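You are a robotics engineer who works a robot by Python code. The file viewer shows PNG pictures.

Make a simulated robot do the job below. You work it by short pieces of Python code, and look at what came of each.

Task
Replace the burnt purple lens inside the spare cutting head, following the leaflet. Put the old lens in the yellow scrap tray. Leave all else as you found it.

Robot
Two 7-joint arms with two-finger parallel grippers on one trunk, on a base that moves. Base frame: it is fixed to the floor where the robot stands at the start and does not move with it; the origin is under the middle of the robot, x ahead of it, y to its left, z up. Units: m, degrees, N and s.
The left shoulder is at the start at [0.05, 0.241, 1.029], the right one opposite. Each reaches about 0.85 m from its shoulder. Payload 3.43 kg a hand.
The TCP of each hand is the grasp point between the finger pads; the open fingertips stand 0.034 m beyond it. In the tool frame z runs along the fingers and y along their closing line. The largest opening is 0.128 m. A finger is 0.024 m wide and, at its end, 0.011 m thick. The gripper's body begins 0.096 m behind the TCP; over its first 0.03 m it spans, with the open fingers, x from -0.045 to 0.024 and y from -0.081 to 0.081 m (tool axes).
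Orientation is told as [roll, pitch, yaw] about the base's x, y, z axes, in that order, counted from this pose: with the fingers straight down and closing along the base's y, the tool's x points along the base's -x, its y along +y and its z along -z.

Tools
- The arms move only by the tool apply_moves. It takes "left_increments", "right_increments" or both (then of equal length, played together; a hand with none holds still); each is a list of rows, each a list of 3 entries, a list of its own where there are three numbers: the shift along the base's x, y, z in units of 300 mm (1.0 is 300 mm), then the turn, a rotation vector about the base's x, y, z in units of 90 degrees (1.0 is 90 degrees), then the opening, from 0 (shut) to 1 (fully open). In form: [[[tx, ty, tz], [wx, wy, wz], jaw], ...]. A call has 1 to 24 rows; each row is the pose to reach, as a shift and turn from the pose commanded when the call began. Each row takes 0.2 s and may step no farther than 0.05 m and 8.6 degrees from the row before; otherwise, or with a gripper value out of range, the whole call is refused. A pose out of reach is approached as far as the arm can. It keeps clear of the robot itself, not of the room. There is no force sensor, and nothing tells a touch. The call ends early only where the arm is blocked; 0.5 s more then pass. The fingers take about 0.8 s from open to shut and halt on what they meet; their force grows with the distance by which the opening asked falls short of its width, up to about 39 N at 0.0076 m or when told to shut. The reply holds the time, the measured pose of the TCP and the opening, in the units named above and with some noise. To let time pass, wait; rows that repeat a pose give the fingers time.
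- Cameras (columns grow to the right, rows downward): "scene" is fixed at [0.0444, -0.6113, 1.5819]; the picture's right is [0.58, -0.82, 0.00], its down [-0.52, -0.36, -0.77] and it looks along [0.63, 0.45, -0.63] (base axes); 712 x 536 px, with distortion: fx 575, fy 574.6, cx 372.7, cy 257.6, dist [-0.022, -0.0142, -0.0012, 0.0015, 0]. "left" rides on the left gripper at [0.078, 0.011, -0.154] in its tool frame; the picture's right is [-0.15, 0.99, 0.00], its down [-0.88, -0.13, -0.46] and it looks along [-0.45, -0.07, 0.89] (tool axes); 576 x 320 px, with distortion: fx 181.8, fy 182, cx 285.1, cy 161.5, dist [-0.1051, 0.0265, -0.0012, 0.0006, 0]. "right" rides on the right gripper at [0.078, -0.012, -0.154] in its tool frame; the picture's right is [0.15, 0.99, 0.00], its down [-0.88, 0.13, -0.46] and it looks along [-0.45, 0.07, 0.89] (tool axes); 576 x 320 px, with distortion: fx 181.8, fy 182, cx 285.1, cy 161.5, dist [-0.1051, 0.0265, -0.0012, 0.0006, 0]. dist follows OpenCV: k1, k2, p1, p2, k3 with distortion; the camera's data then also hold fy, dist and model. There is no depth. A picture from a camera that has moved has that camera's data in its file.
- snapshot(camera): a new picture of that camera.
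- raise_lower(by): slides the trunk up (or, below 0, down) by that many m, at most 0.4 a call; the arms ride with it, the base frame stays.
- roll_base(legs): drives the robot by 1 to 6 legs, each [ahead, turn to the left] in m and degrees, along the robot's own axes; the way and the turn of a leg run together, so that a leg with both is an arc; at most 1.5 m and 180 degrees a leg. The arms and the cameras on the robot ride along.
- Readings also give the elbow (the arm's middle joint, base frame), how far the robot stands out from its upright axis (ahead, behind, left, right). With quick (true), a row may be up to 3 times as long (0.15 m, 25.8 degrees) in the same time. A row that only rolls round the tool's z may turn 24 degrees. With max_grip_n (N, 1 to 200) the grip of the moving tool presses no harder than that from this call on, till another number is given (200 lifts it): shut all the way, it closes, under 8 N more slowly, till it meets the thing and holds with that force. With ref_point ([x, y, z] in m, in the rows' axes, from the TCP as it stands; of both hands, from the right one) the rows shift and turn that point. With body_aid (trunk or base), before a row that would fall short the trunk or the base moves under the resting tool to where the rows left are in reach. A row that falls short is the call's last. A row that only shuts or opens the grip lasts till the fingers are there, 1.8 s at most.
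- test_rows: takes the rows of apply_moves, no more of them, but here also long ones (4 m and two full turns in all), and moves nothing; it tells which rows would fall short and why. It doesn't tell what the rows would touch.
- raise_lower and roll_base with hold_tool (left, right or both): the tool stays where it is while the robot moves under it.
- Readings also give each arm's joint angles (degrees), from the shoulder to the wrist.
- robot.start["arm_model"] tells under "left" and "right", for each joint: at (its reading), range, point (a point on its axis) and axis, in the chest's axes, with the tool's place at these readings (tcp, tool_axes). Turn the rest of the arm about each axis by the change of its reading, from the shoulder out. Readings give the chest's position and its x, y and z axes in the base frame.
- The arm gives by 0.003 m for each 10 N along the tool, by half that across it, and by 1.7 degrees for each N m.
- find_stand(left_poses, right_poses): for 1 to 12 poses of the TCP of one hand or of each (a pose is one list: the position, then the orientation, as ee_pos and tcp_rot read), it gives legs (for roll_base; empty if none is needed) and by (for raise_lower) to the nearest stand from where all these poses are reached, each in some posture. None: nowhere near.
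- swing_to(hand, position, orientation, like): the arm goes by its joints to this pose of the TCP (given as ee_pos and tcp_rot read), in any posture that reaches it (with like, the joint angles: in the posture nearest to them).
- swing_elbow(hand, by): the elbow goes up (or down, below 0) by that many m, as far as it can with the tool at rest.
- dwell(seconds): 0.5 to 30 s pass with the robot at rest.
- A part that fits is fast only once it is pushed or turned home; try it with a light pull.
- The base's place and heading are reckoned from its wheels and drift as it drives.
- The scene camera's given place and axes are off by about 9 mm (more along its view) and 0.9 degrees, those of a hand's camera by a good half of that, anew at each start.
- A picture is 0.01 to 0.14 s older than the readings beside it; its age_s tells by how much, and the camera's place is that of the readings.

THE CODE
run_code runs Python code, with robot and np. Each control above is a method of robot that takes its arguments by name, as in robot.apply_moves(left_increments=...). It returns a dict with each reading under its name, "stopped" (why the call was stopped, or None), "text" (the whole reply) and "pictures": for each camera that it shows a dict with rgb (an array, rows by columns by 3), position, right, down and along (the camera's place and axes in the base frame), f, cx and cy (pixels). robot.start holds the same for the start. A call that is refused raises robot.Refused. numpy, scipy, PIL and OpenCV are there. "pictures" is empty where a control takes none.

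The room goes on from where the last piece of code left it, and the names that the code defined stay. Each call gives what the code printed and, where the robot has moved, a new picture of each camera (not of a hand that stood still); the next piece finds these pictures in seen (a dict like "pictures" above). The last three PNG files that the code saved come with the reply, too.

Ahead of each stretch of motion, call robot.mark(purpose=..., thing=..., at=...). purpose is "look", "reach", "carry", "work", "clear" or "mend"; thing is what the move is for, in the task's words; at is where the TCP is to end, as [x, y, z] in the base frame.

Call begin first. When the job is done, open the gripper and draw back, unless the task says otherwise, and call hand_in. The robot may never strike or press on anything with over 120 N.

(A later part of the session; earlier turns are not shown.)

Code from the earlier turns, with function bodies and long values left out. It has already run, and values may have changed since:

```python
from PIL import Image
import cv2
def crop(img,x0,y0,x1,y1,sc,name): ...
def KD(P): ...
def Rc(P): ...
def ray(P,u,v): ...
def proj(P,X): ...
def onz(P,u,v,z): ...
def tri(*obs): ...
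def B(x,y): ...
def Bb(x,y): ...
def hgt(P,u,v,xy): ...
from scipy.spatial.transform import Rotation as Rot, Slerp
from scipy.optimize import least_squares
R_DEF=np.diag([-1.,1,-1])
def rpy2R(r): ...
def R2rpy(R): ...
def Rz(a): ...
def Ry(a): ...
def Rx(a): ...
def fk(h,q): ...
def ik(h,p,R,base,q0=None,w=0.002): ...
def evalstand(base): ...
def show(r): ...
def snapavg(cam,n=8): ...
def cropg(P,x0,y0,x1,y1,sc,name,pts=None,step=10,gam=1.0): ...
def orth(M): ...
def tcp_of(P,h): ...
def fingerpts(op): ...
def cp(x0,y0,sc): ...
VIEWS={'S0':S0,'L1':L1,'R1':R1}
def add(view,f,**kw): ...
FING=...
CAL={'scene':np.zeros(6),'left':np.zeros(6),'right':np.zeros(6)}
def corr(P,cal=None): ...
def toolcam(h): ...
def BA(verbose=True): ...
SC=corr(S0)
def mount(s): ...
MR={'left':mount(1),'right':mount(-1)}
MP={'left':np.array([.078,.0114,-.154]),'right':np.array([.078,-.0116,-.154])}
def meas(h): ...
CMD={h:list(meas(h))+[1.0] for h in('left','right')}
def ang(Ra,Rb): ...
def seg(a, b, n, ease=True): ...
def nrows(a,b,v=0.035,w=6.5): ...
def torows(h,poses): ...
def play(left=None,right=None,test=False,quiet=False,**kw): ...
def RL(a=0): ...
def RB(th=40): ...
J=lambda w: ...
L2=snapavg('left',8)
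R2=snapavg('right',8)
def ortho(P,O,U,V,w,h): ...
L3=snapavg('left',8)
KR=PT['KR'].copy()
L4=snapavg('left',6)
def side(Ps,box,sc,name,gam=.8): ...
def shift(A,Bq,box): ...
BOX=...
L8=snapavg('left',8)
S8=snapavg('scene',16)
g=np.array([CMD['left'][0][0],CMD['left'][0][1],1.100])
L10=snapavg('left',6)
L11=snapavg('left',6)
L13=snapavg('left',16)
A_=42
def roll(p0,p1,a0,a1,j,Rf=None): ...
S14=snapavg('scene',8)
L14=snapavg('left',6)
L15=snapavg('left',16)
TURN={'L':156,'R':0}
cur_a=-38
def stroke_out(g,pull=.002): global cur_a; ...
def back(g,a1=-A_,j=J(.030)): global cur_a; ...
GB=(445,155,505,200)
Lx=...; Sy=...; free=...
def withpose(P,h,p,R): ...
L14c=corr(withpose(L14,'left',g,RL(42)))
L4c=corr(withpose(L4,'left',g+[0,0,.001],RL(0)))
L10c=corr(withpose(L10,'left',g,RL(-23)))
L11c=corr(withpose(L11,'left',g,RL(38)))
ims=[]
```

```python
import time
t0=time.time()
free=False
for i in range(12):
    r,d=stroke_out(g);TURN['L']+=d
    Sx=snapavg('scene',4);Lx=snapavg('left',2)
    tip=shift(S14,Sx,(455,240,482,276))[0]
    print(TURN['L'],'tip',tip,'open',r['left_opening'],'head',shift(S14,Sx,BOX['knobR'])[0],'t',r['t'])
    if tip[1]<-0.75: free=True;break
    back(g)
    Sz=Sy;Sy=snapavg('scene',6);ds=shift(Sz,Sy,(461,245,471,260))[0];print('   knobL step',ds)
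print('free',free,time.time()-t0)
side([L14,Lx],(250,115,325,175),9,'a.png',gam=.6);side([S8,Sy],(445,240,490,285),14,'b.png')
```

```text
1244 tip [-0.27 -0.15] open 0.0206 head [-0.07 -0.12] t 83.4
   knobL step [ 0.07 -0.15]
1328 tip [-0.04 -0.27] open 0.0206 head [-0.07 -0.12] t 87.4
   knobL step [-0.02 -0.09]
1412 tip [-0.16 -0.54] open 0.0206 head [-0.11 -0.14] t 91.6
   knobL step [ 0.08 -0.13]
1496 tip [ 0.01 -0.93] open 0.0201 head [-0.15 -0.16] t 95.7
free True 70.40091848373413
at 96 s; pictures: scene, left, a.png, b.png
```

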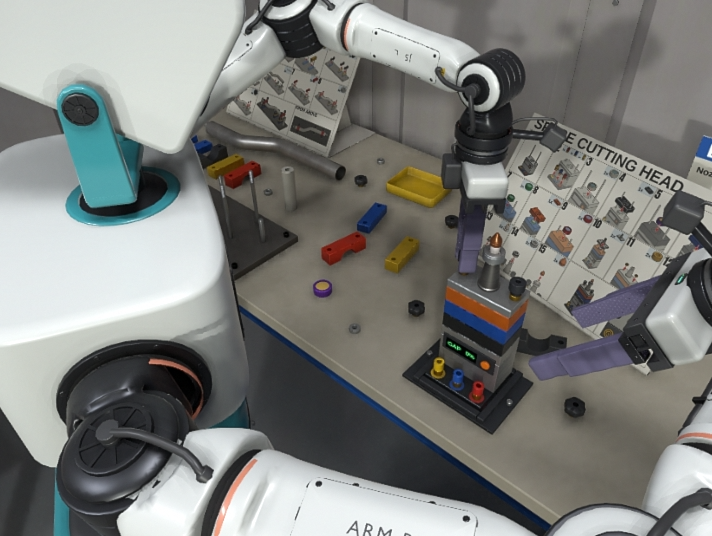

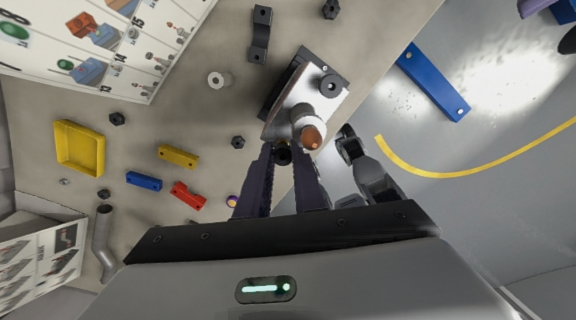

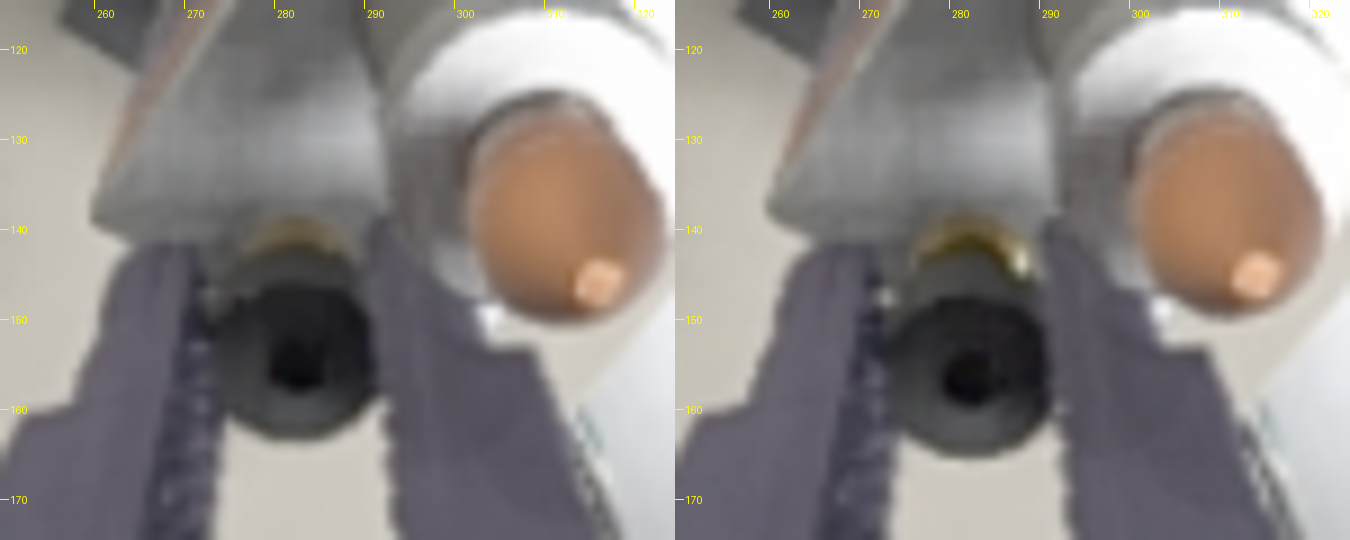

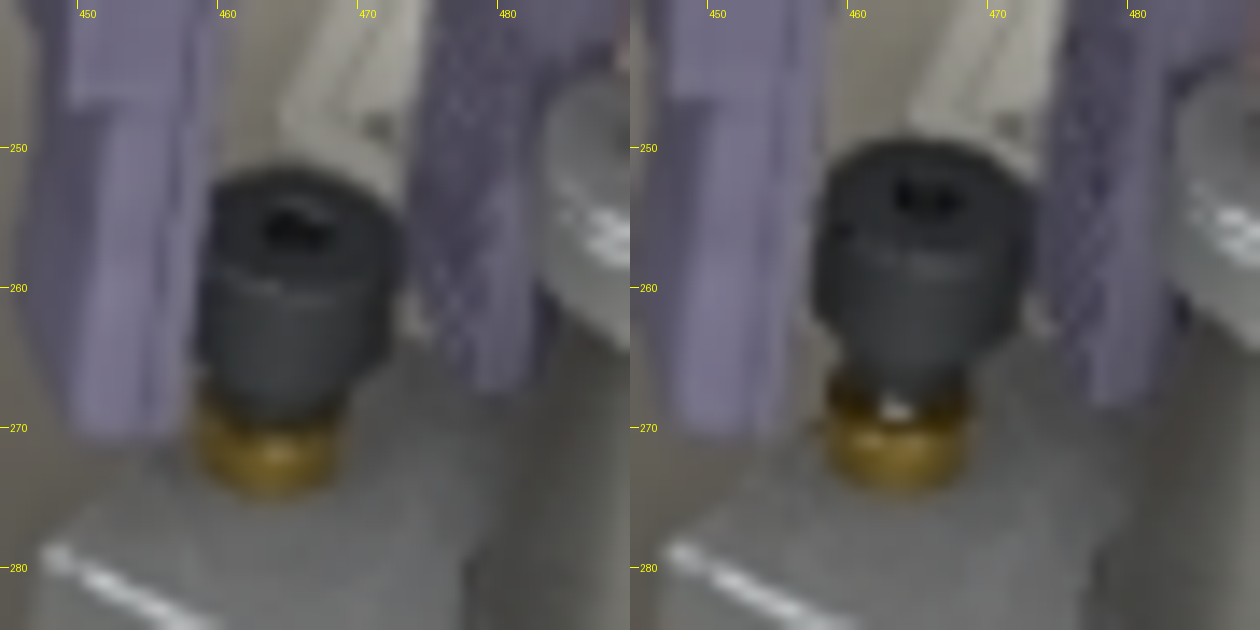

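```python
from scipy.interpolate import PchipInterpolator
def path(a,wps,v=0.035,w=7.0,jaw_at=None,minn=2):
    """flowing path from pose a through waypoints (p,R); jaw switches to jaw_at=(fraction,value)"""
    P=np.array([a[0]]+[np.array(x[0],float) for x in wps]);Rs=[a[1]]+[x[1] for x in wps]
    d=[max(np.linalg.norm(P[i+1]-P[i])/v,ang(Rs[i],Rs[i+1])/w,1e-3) for i in range(len(P)-1)]
    s=np.r_[0,np.cumsum(d)];f=PchipInterpolator(s,P);sl=Slerp(s,Rot.from_matrix(np.array(Rs)))
    n=max(minn,int(np.ceil(s[-1]*1.15)))
    while True:
        u=np.arange(1,n+1)/n;u=0.55*u+0.45*(3*u*u-2*u**3);ss=np.clip(u*s[-1],0,s[-1])
        out=[(f(x),sl(x).as_matrix(),a[2] if (jaw_at is None or uu<jaw_at[0]) else jaw_at[1]) for x,uu in zip(ss,u)]
        pr=[a]+out
        if all(np.linalg.norm(pr[i+1][0]-pr[i][0])<0.049 and ang(pr[i][1],pr[i+1][1])<8.5 for i in range(n)): return out
        n+=1
gL=g.copy()
robot.mark(purpose="carry",thing="left knob of the cutting head",at=[.675,-.17,.897])
r=play([(g+[0,0,.006],RL(42),0.0)])
Sa=snapavg('scene',4);tip=shift(Sx,Sa,(455,240,482,276))[0];print('tip',tip,'head',shift(Sx,Sa,BOX['knobR'])[0])
if tip[1]<-1.3:
    r=play(seg(CMD['left'],(g+[0,0,.028],RL(42),0.0),3))
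Sa=snapavg('scene',8);La=snapavg('left',6);Ra=snapavg('right',6)
cropg(Sa,435,215,535,330,8,'a.png',gam=.7);cropg(La,240,110,340,180,10,'b.png',gam=.6);cropg(Ra,320,20,410,130,8,'c.png',gam=.7)
```

```text
t=96.2 left at [ 0.646  -0.3614  1.1067] dev mm [-0.42  2.71  0.7 ] rot dev [0.21 0.07 0.23] open 0.0201 q [118.6, 13.5, -107.6, 80.8, -60.9, 85.5, 41.8] chest z 1.2181
tip [-0.09 -1.64] head [ 0.02 -0.  ]
t=97.2 left at [ 0.646  -0.3618  1.1285] dev mm [-0.41  2.3   0.49] rot dev [0.05 0.03 0.07] open 0.0201 q [120.1, 13.1, -106.3, 78.8, -59.6, 88.1, 40.9] chest z 1.2181
at 97 s; pictures: scene, left, a.png, b.png, c.png
```

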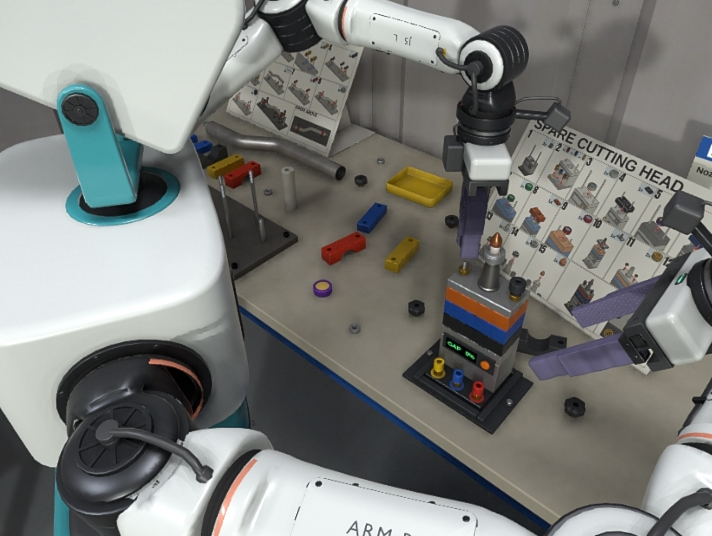

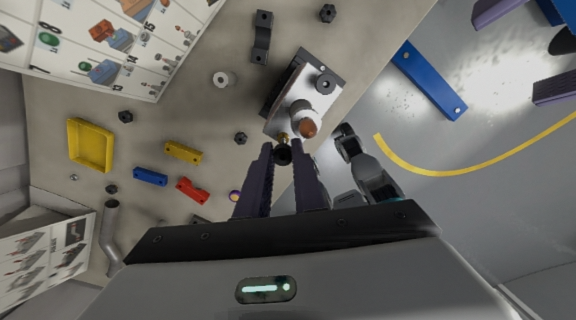

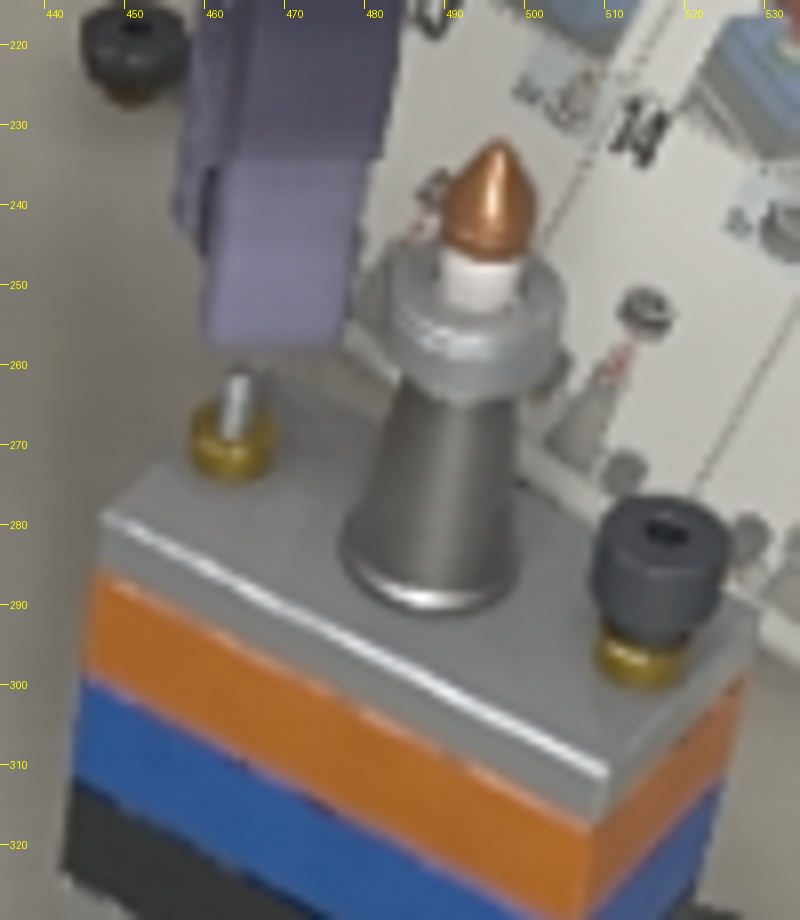

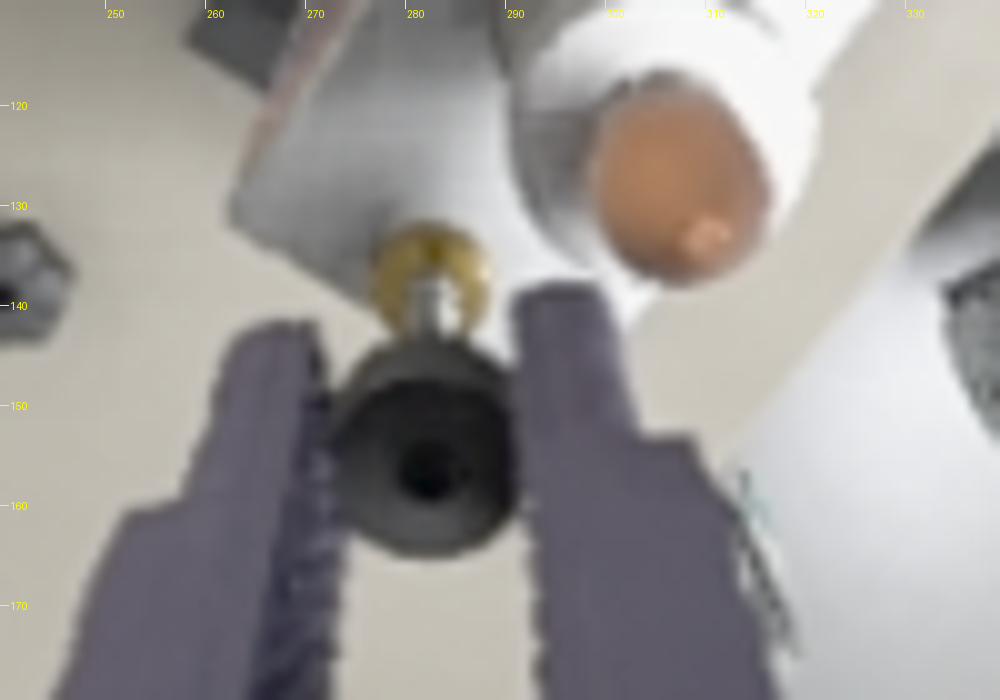

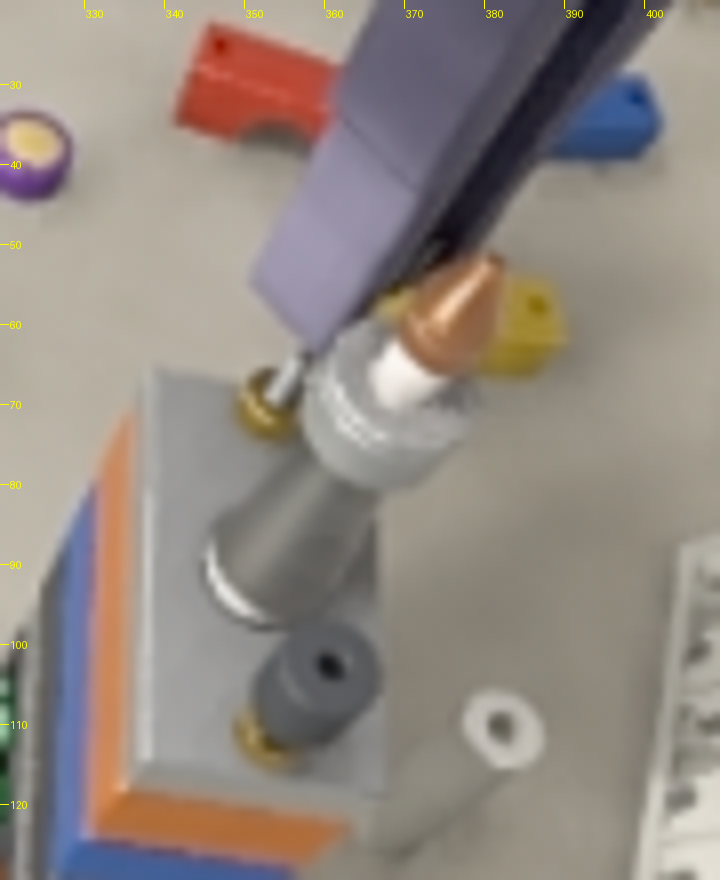

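```python
SaL=Sa;LaL=La
P1=np.array([.675,-.17,.902])
t=path(CMD['left'],[([.655,-.30,1.118],RL(42)),([.674,-.18,.97],RL(42)),(P1,RL(42))])
play(t,test=True)
r=play(t)
Sa=snapavg('scene',8);La=snapavg('left',6);Ra=snapavg('right',6)
cropg(Sa,310,220,440,340,7,'a.png',gam=.7);cropg(La,200,90,380,200,7,'b.png',gam=.7);cropg(Ra,290,10,380,90,10,'c.png',gam=.7)
```

```text
every row is in reach
t=99.9 left at [ 0.6748 -0.1674  0.9018] dev mm [-0.23  2.61 -0.18] rot dev [ 0.04 -0.05  0.02] open 0.0201 q [106.6, 46.6, -126.1, 116.6, -90.1, 63.9, 46.4] chest z 1.2188
at 100 s; pictures: scene, left, a.png, b.png, c.png
```

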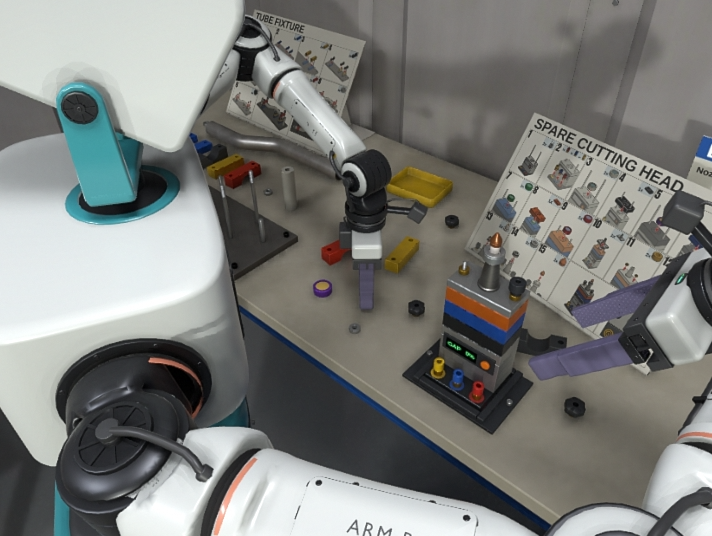

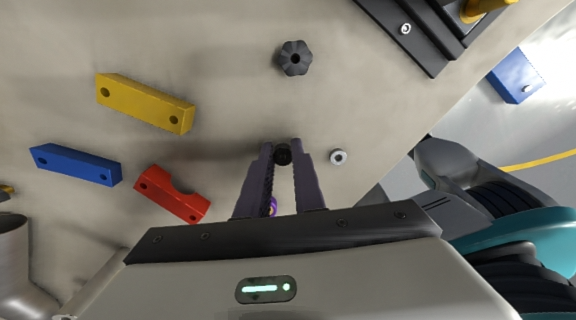

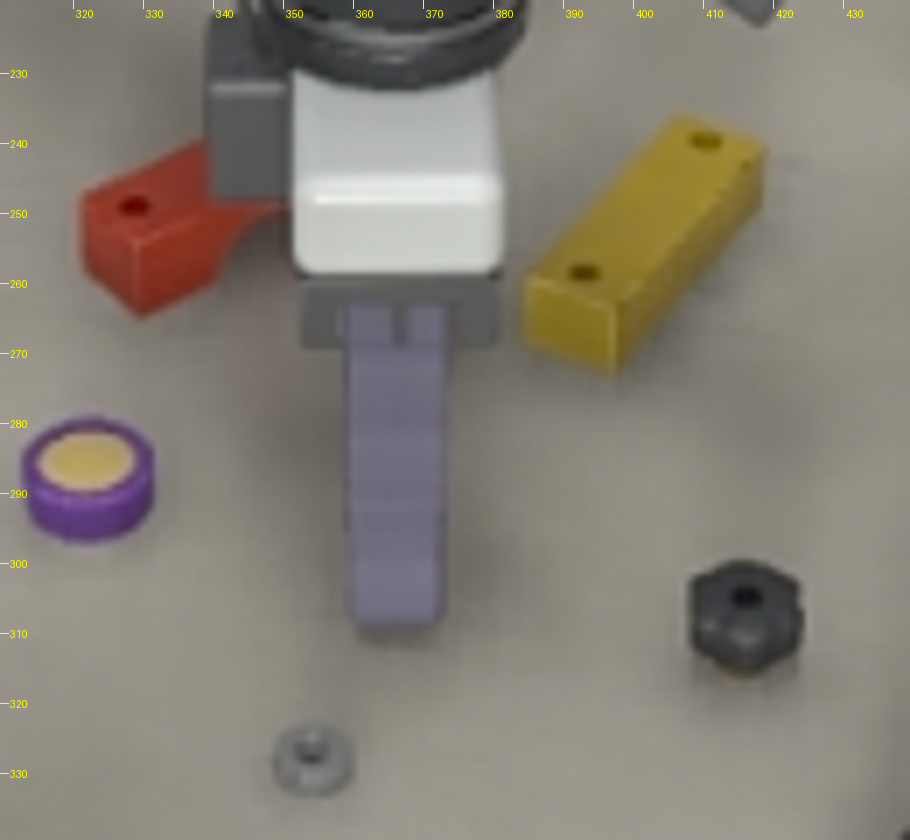

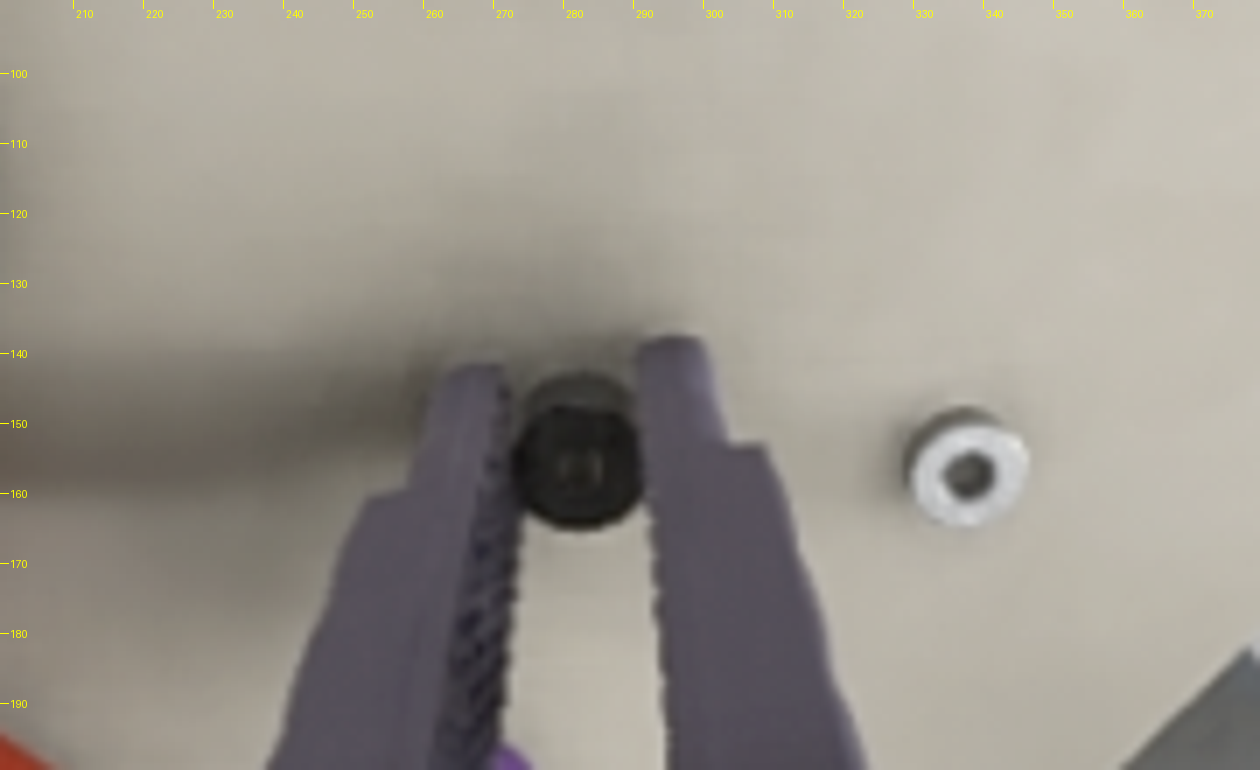

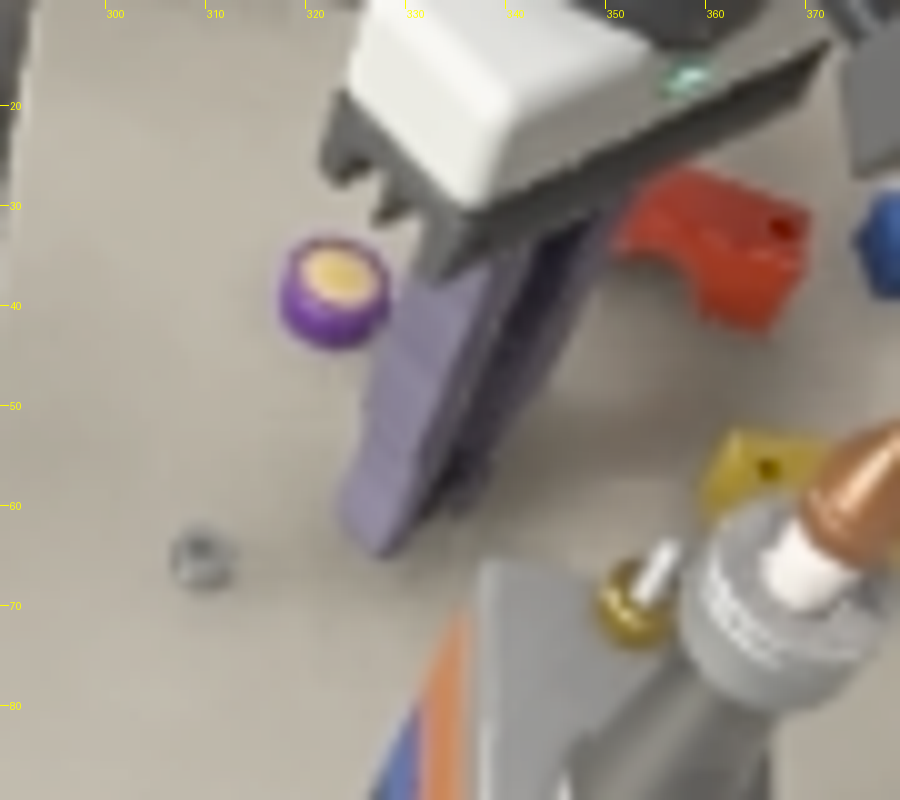

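```python
LP1=withpose(La,'left',P1,RL(42));S_=Sa
bx=(340,225,385,300)
pxmm=(proj(SC,[P1+[0,0,.04]])-proj(SC,[P1+[0,0,.041]]))[0];print(pxmm)
r=play([(P1-[0,0,.005],RL(42),0.0)])
Sb=snapavg('scene',4);print(shift(S_,Sb,bx)[0]/pxmm[1])
cropg(La,20,0,480,240,3,'a.png',gam=.7,step=20)
```

```text
[0.0033 0.4388]
t=100.4 left at [ 0.6735 -0.1672  0.8961] dev mm [-1.53  2.76 -0.94] rot dev [0.19 0.05 0.12] open 0.0201 q [105.9, 46.4, -126.3, 116.2, -90.6, 63.4, 46.6] chest z 1.2188
[0.1595 4.9001]
at 100 s; pictures: scene, left, a.png
```

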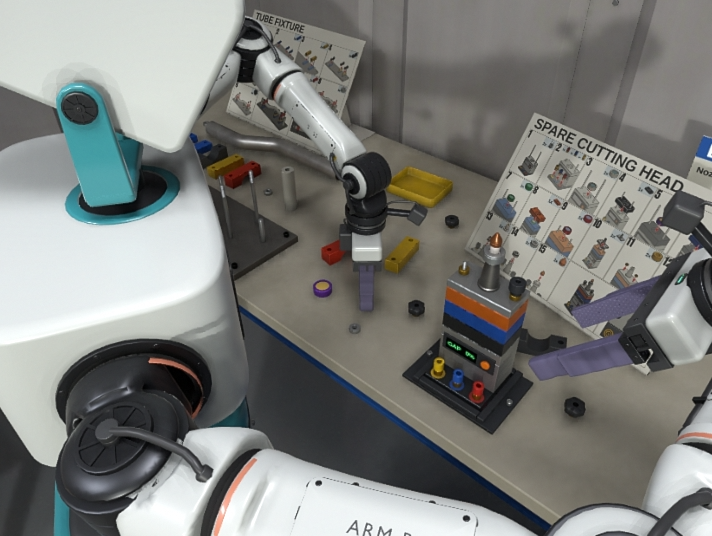

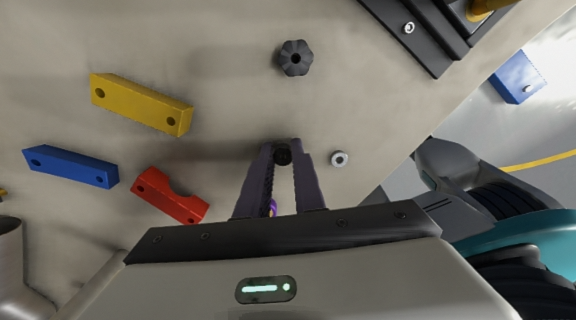

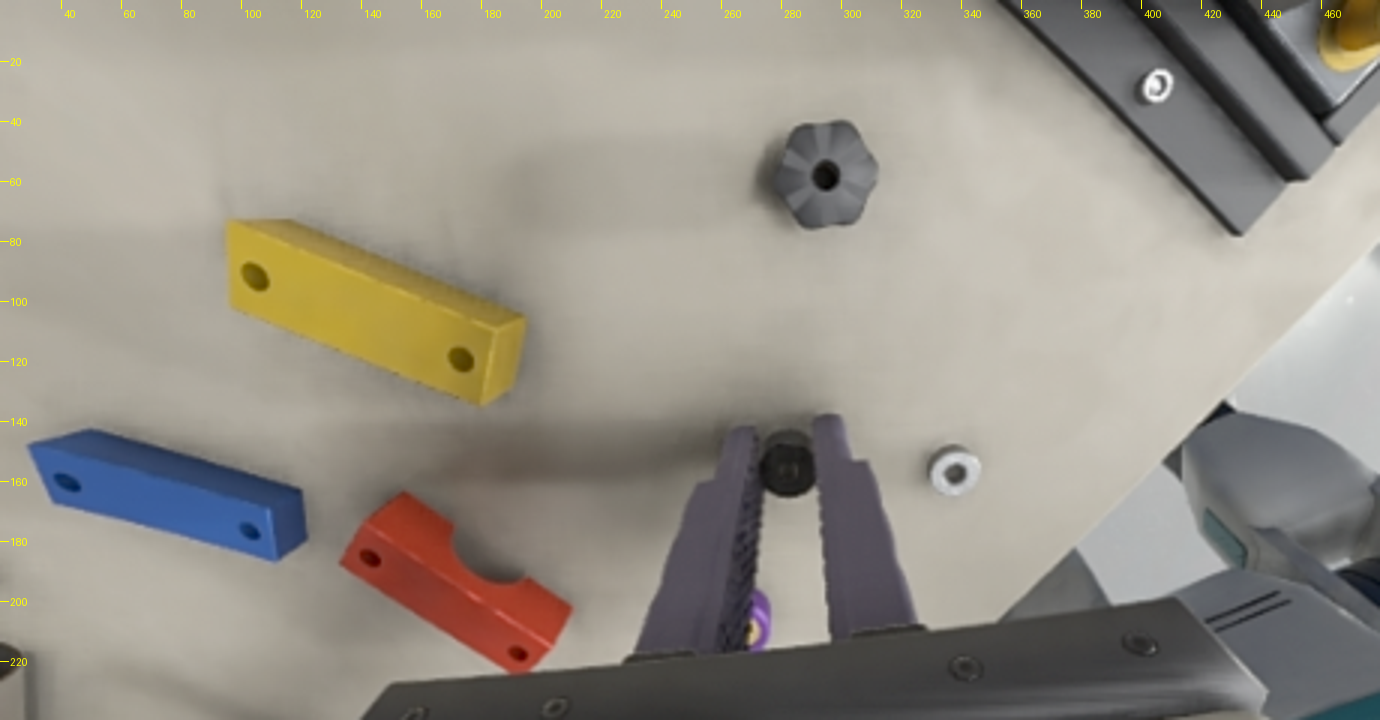

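```python
VIEWS['L2']=withpose(L2,'left',[.650,-.362,1.185],Rz(-5.7+90)@R_DEF)
VIEWS['L3']=withpose(L3,'left',[.6457,-.3634,1.101],RL(0))
VIEWS['R2']=withpose(R2,'right',*CMD['right'][:2])
VIEWS['LP1']=LP1
a=cp(20,0,3);add('LP1',a,knobA=(826,175),washer=(955,472),boltL=(1157,86),bFL=(1238,236),yel1=(461,359),yel2=(255,276),blu1=(250,531),blu2=(67,482),red1=(518,653),red2=(370,557),yelB=(526,315),redB=(573,608))
a=cp(310,220,7);add('S0',a,yelB=(617,374),redB=(141,319))
PT=BA()
for k in ['yelB','redB','washer','lens','bFL','KL','KR','tFL','tFR','FR1','FR2','FR3','FL1','FL2','FL3']: print(k,PT[k])
```

```text
cost 53.30606072080765 {'scene': array([ 0.01  , -0.0059, -0.0021,  0.0079,  0.0037, -0.0048]), 'left': array([ 0.0028, -0.0002, -0.0037,  0.0013,  0.0031, -0.0006]), 'right': array([-0.0011, -0.0014, -0.0021, -0.0007, -0.0115,  0.0008])}
L1 FL3 [-0.0806 -0.7315]
R1 blu1 [ 0.0018 -0.6544]
R1 blu2 [-0.2336 -0.5776]
L2 KR [ 0.3693 -1.086 ]
L2 tBR [-0.1582 -1.2008]
L2 tFR [ 0.2085 -0.9478]
R2 tFL [ 0.8045 -0.0468]
R2 red2 [0.2094 0.6686]
L3 bBR [-0.2773  0.5596]
L3 bFR [-0.368   0.4978]
L3 tFR [-0.7085  0.0761]
left fing [-0.7138 -0.6413]
left fing [ 0.2316 -1.3357]
left fing [ 0.4611 -1.1093]
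right fing [-1.3889  0.23  ]
right fing [-0.9464  0.0024]
S fing [ 0.6702 -0.1975]
S fing [-0.1601 -0.7778]
S fing [-0.5356 -1.1138]
S fing [-1.1772 -0.266 ]
yelB [ 0.7823 -0.1678  0.8595]
redB [ 0.7251 -0.0444  0.8588]
washer [ 0.6108 -0.1904  0.8651]
lens [ 0.6566 -0.0814  0.8726]
bFL [ 0.5729 -0.3138  0.8623]
KL [ 0.6465 -0.3637  1.0817]
KR [ 0.6383 -0.4467  1.0818]
tFL [ 0.6213 -0.3516  1.0503]
tFR [ 0.6104 -0.4533  1.0522]
FR1 [ 0.6119 -0.4528  0.9857]
FR2 [ 0.6122 -0.4532  1.0121]
FR3 [ 0.6126 -0.453   1.0379]
FL1 [ 0.6202 -0.3528  0.9863]
FL2 [ 0.6211 -0.3527  1.0123]
FL3 [ 0.6214 -0.352   1.038 ]
at 100 s; pictures: none, as the robot has not moved
```

```python
r=play([(P1-[0,0,.007],RL(42),0.0)])
Sc=snapavg('scene',4);print(shift(S_,Sc,bx)[0]/pxmm[1], shift(S_,Sc,(355,285,378,315))[0]/pxmm[1])
```

```text
t=101.1 left at [ 0.6743 -0.1685  0.8942] dev mm [-0.67  1.54 -0.81] rot dev [ 0.15  0.01 -0.01] open 0.0201 q [105.5, 46.1, -126.3, 115.9, -90.9, 63.2, 46.6] chest z 1.2188
[1.9145 8.2048] [1.8005 3.3731]
at 101 s; pictures: scene
```

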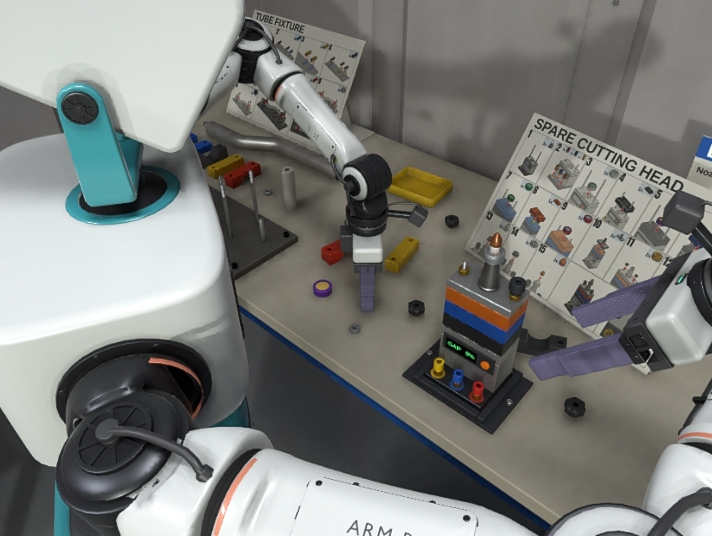

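```python
def track(A,Bq,uv,guess=None,hw=9):
    a=A['rgbf'].mean(2).astype(np.float32);b_=Bq['rgbf'].mean(2).astype(np.float32)
    x0,y0=int(round(uv[0]))-hw,int(round(uv[1]))-hw
    if x0<0 or y0<0 or x0+2*hw+1>a.shape[1] or y0+2*hw+1>a.shape[0]: return None
    d=np.zeros(2) if guess is None else np.array(guess)-uv
    w=np.array([[1,0,x0+d[0]],[0,1,y0+d[1]]],np.float32)
    try: cc,w=cv2.findTransformECC(a[y0:y0+2*hw+1,x0:x0+2*hw+1],b_,w,cv2.MOTION_AFFINE if hw>8 else cv2.MOTION_TRANSLATION,(3,100,1e-5),None,1)
    except Exception: return None
    if cc<.9: return None
    return w@np.array([uv[0]-x0,uv[1]-y0,1])
def relpose(A,pA,RA,Bq,pB,RB_,X,h='left',hw=9):
    """true pose of view B, given view A at (pA,RA); X world points"""
    Ac=corr(withpose(A,h,pA,RA));Bc=corr(withpose(Bq,h,pB,RB_));XX=[];U=[]
    for x in X:
        u=track(A,Bq,proj(Ac,x)[0],proj(Bc,x)[0],hw)
        if u is not None: XX.append(x);U.append(u)
    def f(z): return np.r_[(proj(corr(withpose(Bq,h,pB+z[:3],Rot.from_rotvec(z[3:]).as_matrix()@RB_)),XX)-U).ravel(),z[3:]*20]
    s=least_squares(f,np.zeros(6),loss='soft_l1',f_scale=.2,x_scale=1e-3)
    return np.round(s.x[:3]*1000,2),np.round(np.degrees(s.x[3:]),2),len(XX),round(float(np.sqrt(np.mean(s.fun**2))),2)
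Lc=snapavg('left',6)
TX=[PT[k] for k in('knobA','washer','boltL','bFL','yel1','yel2','blu1','blu2','red1','red2','yelB','redB')]
print(relpose(La,P1,RL(42),Lc,CMD['left'][0],RL(42),TX))
print('knob in cam',shift(La,Lc,(272,150,292,167)))
```

```text
(array([ 0.73, -1.09, -0.06]), array([-0.04,  0.02,  0.04]), 11, 0.17)
knob in cam (array([0.04, 0.06]), 0.998)
at 101 s; pictures: none, as the robot has not moved
```

```python
r=play([(P1-[0,0,.0095],RL(42),0.0)])
Lc=snapavg('left',6)
print(relpose(La,P1,RL(42),Lc,CMD['left'][0],RL(42),TX));print('knob in cam',shift(La,Lc,(272,150,292,167)))
Rb_=snapavg('right',8);cropg(Rb_,305,35,355,80,16,'c.png',gam=.7);cropg(Lc,250,120,320,180,12,'b.png',gam=.6)
```

```text
t=101.6 left at [ 0.6742 -0.1685  0.8941] dev mm [-0.75  1.52  1.58] rot dev [ 0.15 -0.03 -0.02] open 0.0201 q [104.9, 46.6, -125.2, 116.0, -91.1, 64.0, 46.5] chest z 1.2168
(array([ 0.7 , -1.09,  2.35]), array([0.  , 0.02, 0.04]), 11, 0.15)
knob in cam (array([0.02, 0.04]), 0.998)
at 102 s; pictures: scene, c.png, b.png
```

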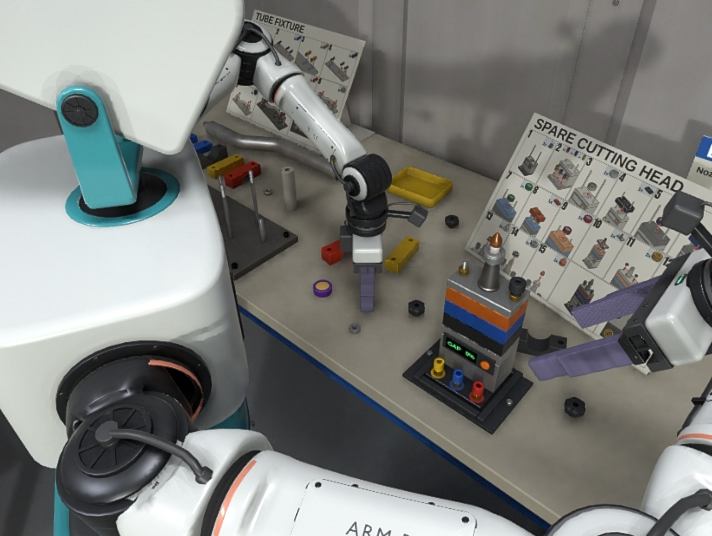

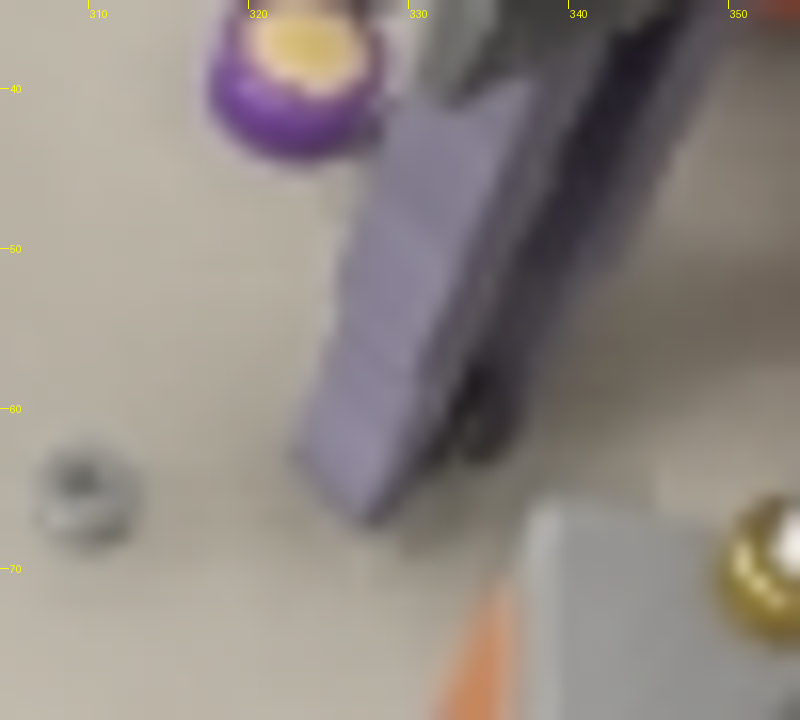

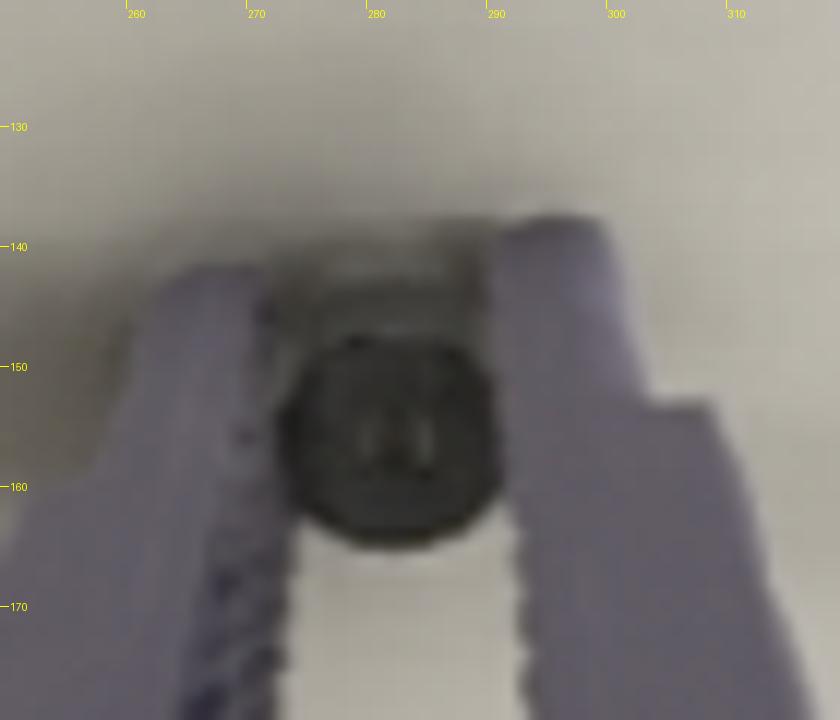

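```python
P1=np.array([.675,-.17,.895])
robot.mark(purpose="clear",thing="left knob of the cutting head",at=list(P1+[0,0,.05]))
r=play([(P1,RL(42),0.0),(P1,RL(42),J(.036))],quiet=True)
LrestL=snapavg('left',6)
gR=np.array([.6382,-.4471,1.101])
robot.mark(purpose="reach",thing="right knob of the cutting head",at=list(gR))
t=path(CMD['left'],[(P1+[0,0,.05],RL(42)),([.665,-.25,1.13],RL(10)),([.645,-.36,1.20],RL(-22)),([.6385,-.44,1.195],RL(-30)),([gR[0],gR[1],1.165],RL(-30)),(gR+[0,0,.035],RL(-30))])
play(t,test=True);print(len(t))
r=play(t)
Sa=snapavg('scene',8);La=snapavg('left',6)
Lc_=corr(withpose(La,'left',*CMD['left'][:2]))
cropg(La,220,100,340,200,10,'a.png',proj(Lc_,[[gR[0],gR[1],1.081]]),gam=.7);cropg(Sa,310,250,440,340,7,'b.png',gam=.7)
```

```text
every row is in reach
19
t=106.8 left at [ 0.638  -0.4445  1.137 ] dev mm [-0.22  2.57  1.01] rot dev [ 0.03 -0.08  0.11] open 0.0364 q [113.5, -3.6, -99.4, 52.7, -64.9, 96.0, -36.2] chest z 1.216
at 107 s; pictures: scene, left, a.png, b.png
```

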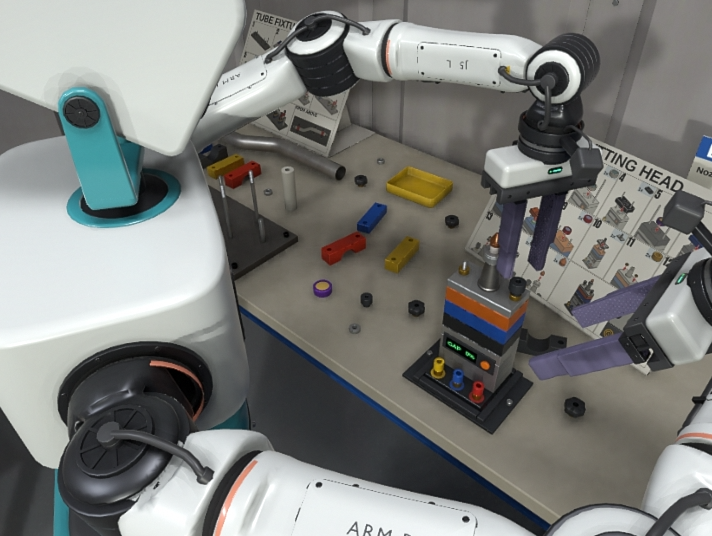

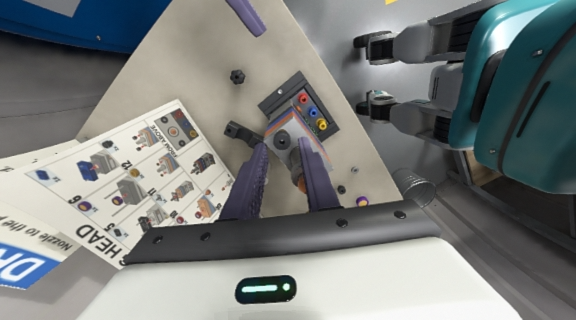

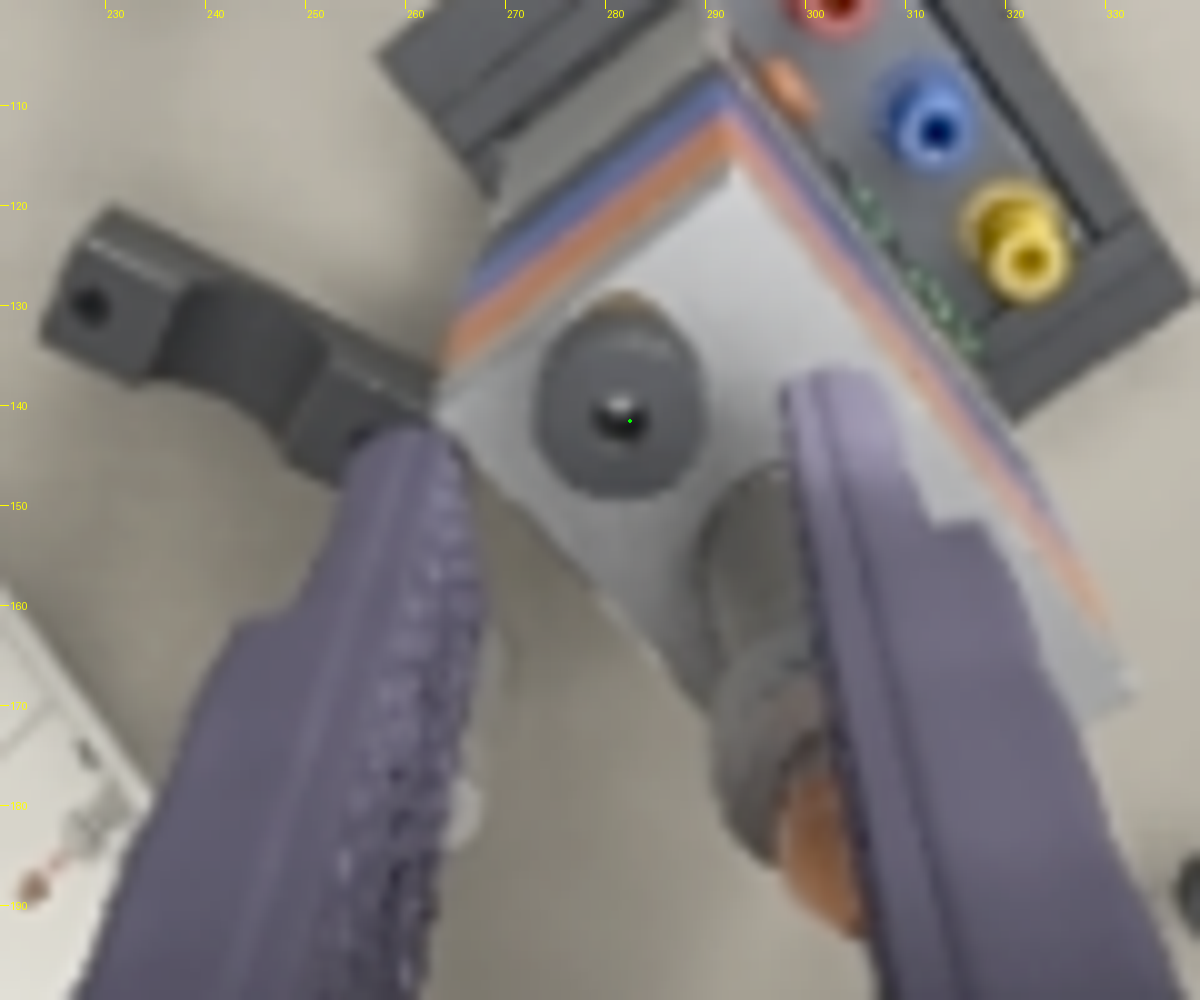

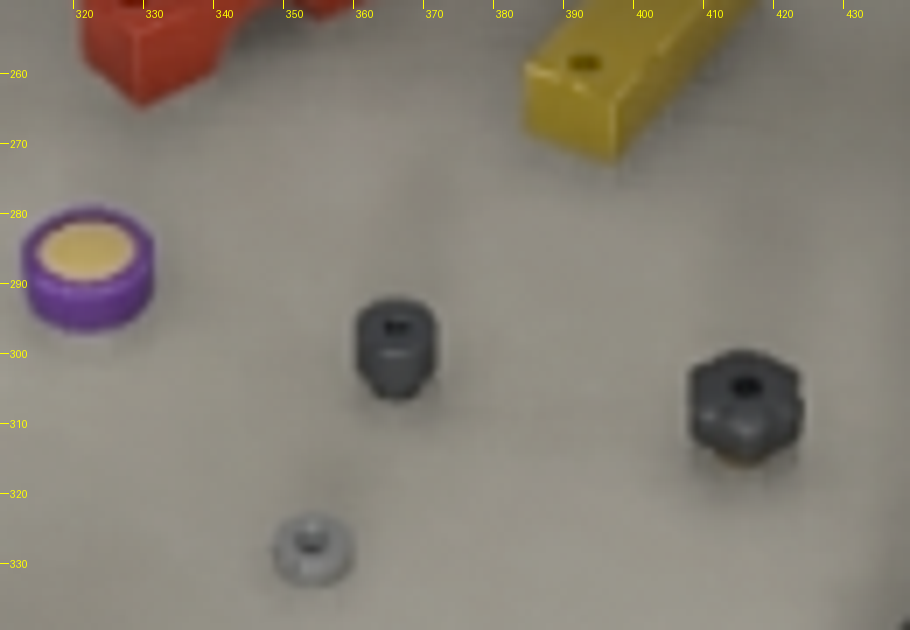

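```python
def circfit(P,c0,r0,sign=-1,a0=0,a1=360,ch=None,asp=1.0,w=2.5,verbose=False):
    """edge points around c0; returns subpixel edge points (strongest gradient)"""
    from scipy.ndimage import map_coordinates,gaussian_filter1d
    im=P['rgbf'].mean(2) if ch is None else ch(P['rgbf'])
    pts=[]
    for a_ in np.radians(np.arange(a0,a1,6)):
        rs=np.arange(r0-w,r0+w,.05);u=c0[0]+rs*np.cos(a_);v=c0[1]+rs*np.sin(a_)*asp
        pr=gaussian_filter1d(map_coordinates(im,[v,u],order=3),4,order=1,mode='nearest')*(-sign)
        k=np.argmax(pr)
        if 2<k<len(rs)-3: pts.append((u[k],v[k]))
    return np.array(pts)
def fit3d(Pc,pts,z,r=None):
    X=np.array([onz(Pc,u,v,z)[:2] for u,v in pts]);c=X.mean(0)
    f=(lambda q:np.linalg.norm(X-q[:2],axis=1)-q[2]) if r is None else (lambda q:np.r_[np.linalg.norm(X-q[:2],axis=1)-r,q[2]-r])
    s=least_squares(f,np.r_[c,.011 if r is None else r],loss='soft_l1',f_scale=2e-4,x_scale=1e-3);return s.x,float(np.std(s.fun))
print('now',fit3d(Lc_,circfit(La,(281.2,141.3),8.3,a0=-10,a1=190),1.081))
for nm,P,p,a_ in(('L8',L8,gL,-38),('L13',L13,gL,-38),('L15',L15,gL,-38)):
    print(nm,fit3d(corr(withpose(P,'left',p,RL(a_))),circfit(P,(282.6,154.3),9.4,a0=-10,a1=190),1.081),p)
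print(proj(corr(withpose(L4,'left',gL+[0,0,.001],RL(0))),[[gL[0],gL[1],1.081]]))
```

```text
now (array([ 0.639 , -0.4481,  0.011 ]), 0.00010453131858555843)
L8 (array([ 0.647 , -0.363 ,  0.0108]), 0.00010083809266243149) [ 0.6464 -0.3641  1.1   ]
L13 (array([ 0.6469, -0.3628,  0.011 ]), 0.00016327323765714735) [ 0.6464 -0.3641  1.1   ]
L15 (array([ 0.6469, -0.3629,  0.0109]), 0.0001287316726354232) [ 0.6464 -0.3641  1.1   ]
[[282.1106 153.2854]]
at 107 s; pictures: none, as the robot has not moved
```

```python
FING['left']+= [([0,0,.0187],(282.5,154.4))]*8
PT=BA(False);print(CAL)
print('now',fit3d(corr(withpose(La,'left',*CMD['left'][:2])),circfit(La,(281.2,141.3),8.3,a0=-10,a1=190),1.0813))
gR=np.array([.6386,-.4490,1.101])
r=play(seg(CMD['left'],(gR,RL(-30),J(.036)),3))
La=snapavg('left',8);SR0=snapavg('scene',12)
print('now',fit3d(corr(withpose(La,'left',*CMD['left'][:2])),circfit(La,(282.5,154),9.4,a0=-10,a1=190),1.0813),gR)
print('L13',fit3d(corr(withpose(L13,'left',gL,RL(-38))),circfit(L13,(282.6,154.3),9.4,a0=-10,a1=190),1.0813),gL)
cropg(La,230,110,330,200,10,'a.png',gam=.7);cropg(SR0,470,220,560,330,8,'b.png',gam=.7)
```

```text
{'scene': array([ 0.0104, -0.0059, -0.0014,  0.0076,  0.0035, -0.0041]), 'left': array([ 0.0024, -0.0009, -0.0032,  0.0004,  0.0036, -0.    ]), 'right': array([-0.001 , -0.0013, -0.0013, -0.0003, -0.0116,  0.0012])}
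now (array([ 0.6388, -0.4486,  0.011 ]), 0.00010420270374494607)
t=107.8 left at [ 0.6374 -0.4477  1.1027] dev mm [-1.17  1.29  1.68] rot dev [ 0.08 -0.1   0.01] open 0.0364 q [110.5, -3.0, -100.8, 55.6, -66.7, 92.3, -34.8] chest z 1.216
now (array([ 0.639 , -0.4476,  0.011 ]), 0.00016185300951111563) [ 0.6386 -0.449   1.101 ]
L13 (array([ 0.6466, -0.3633,  0.0109]), 0.00016276186817703244) [ 0.6464 -0.3641  1.1   ]
at 108 s; pictures: scene, left, a.png, b.png
```

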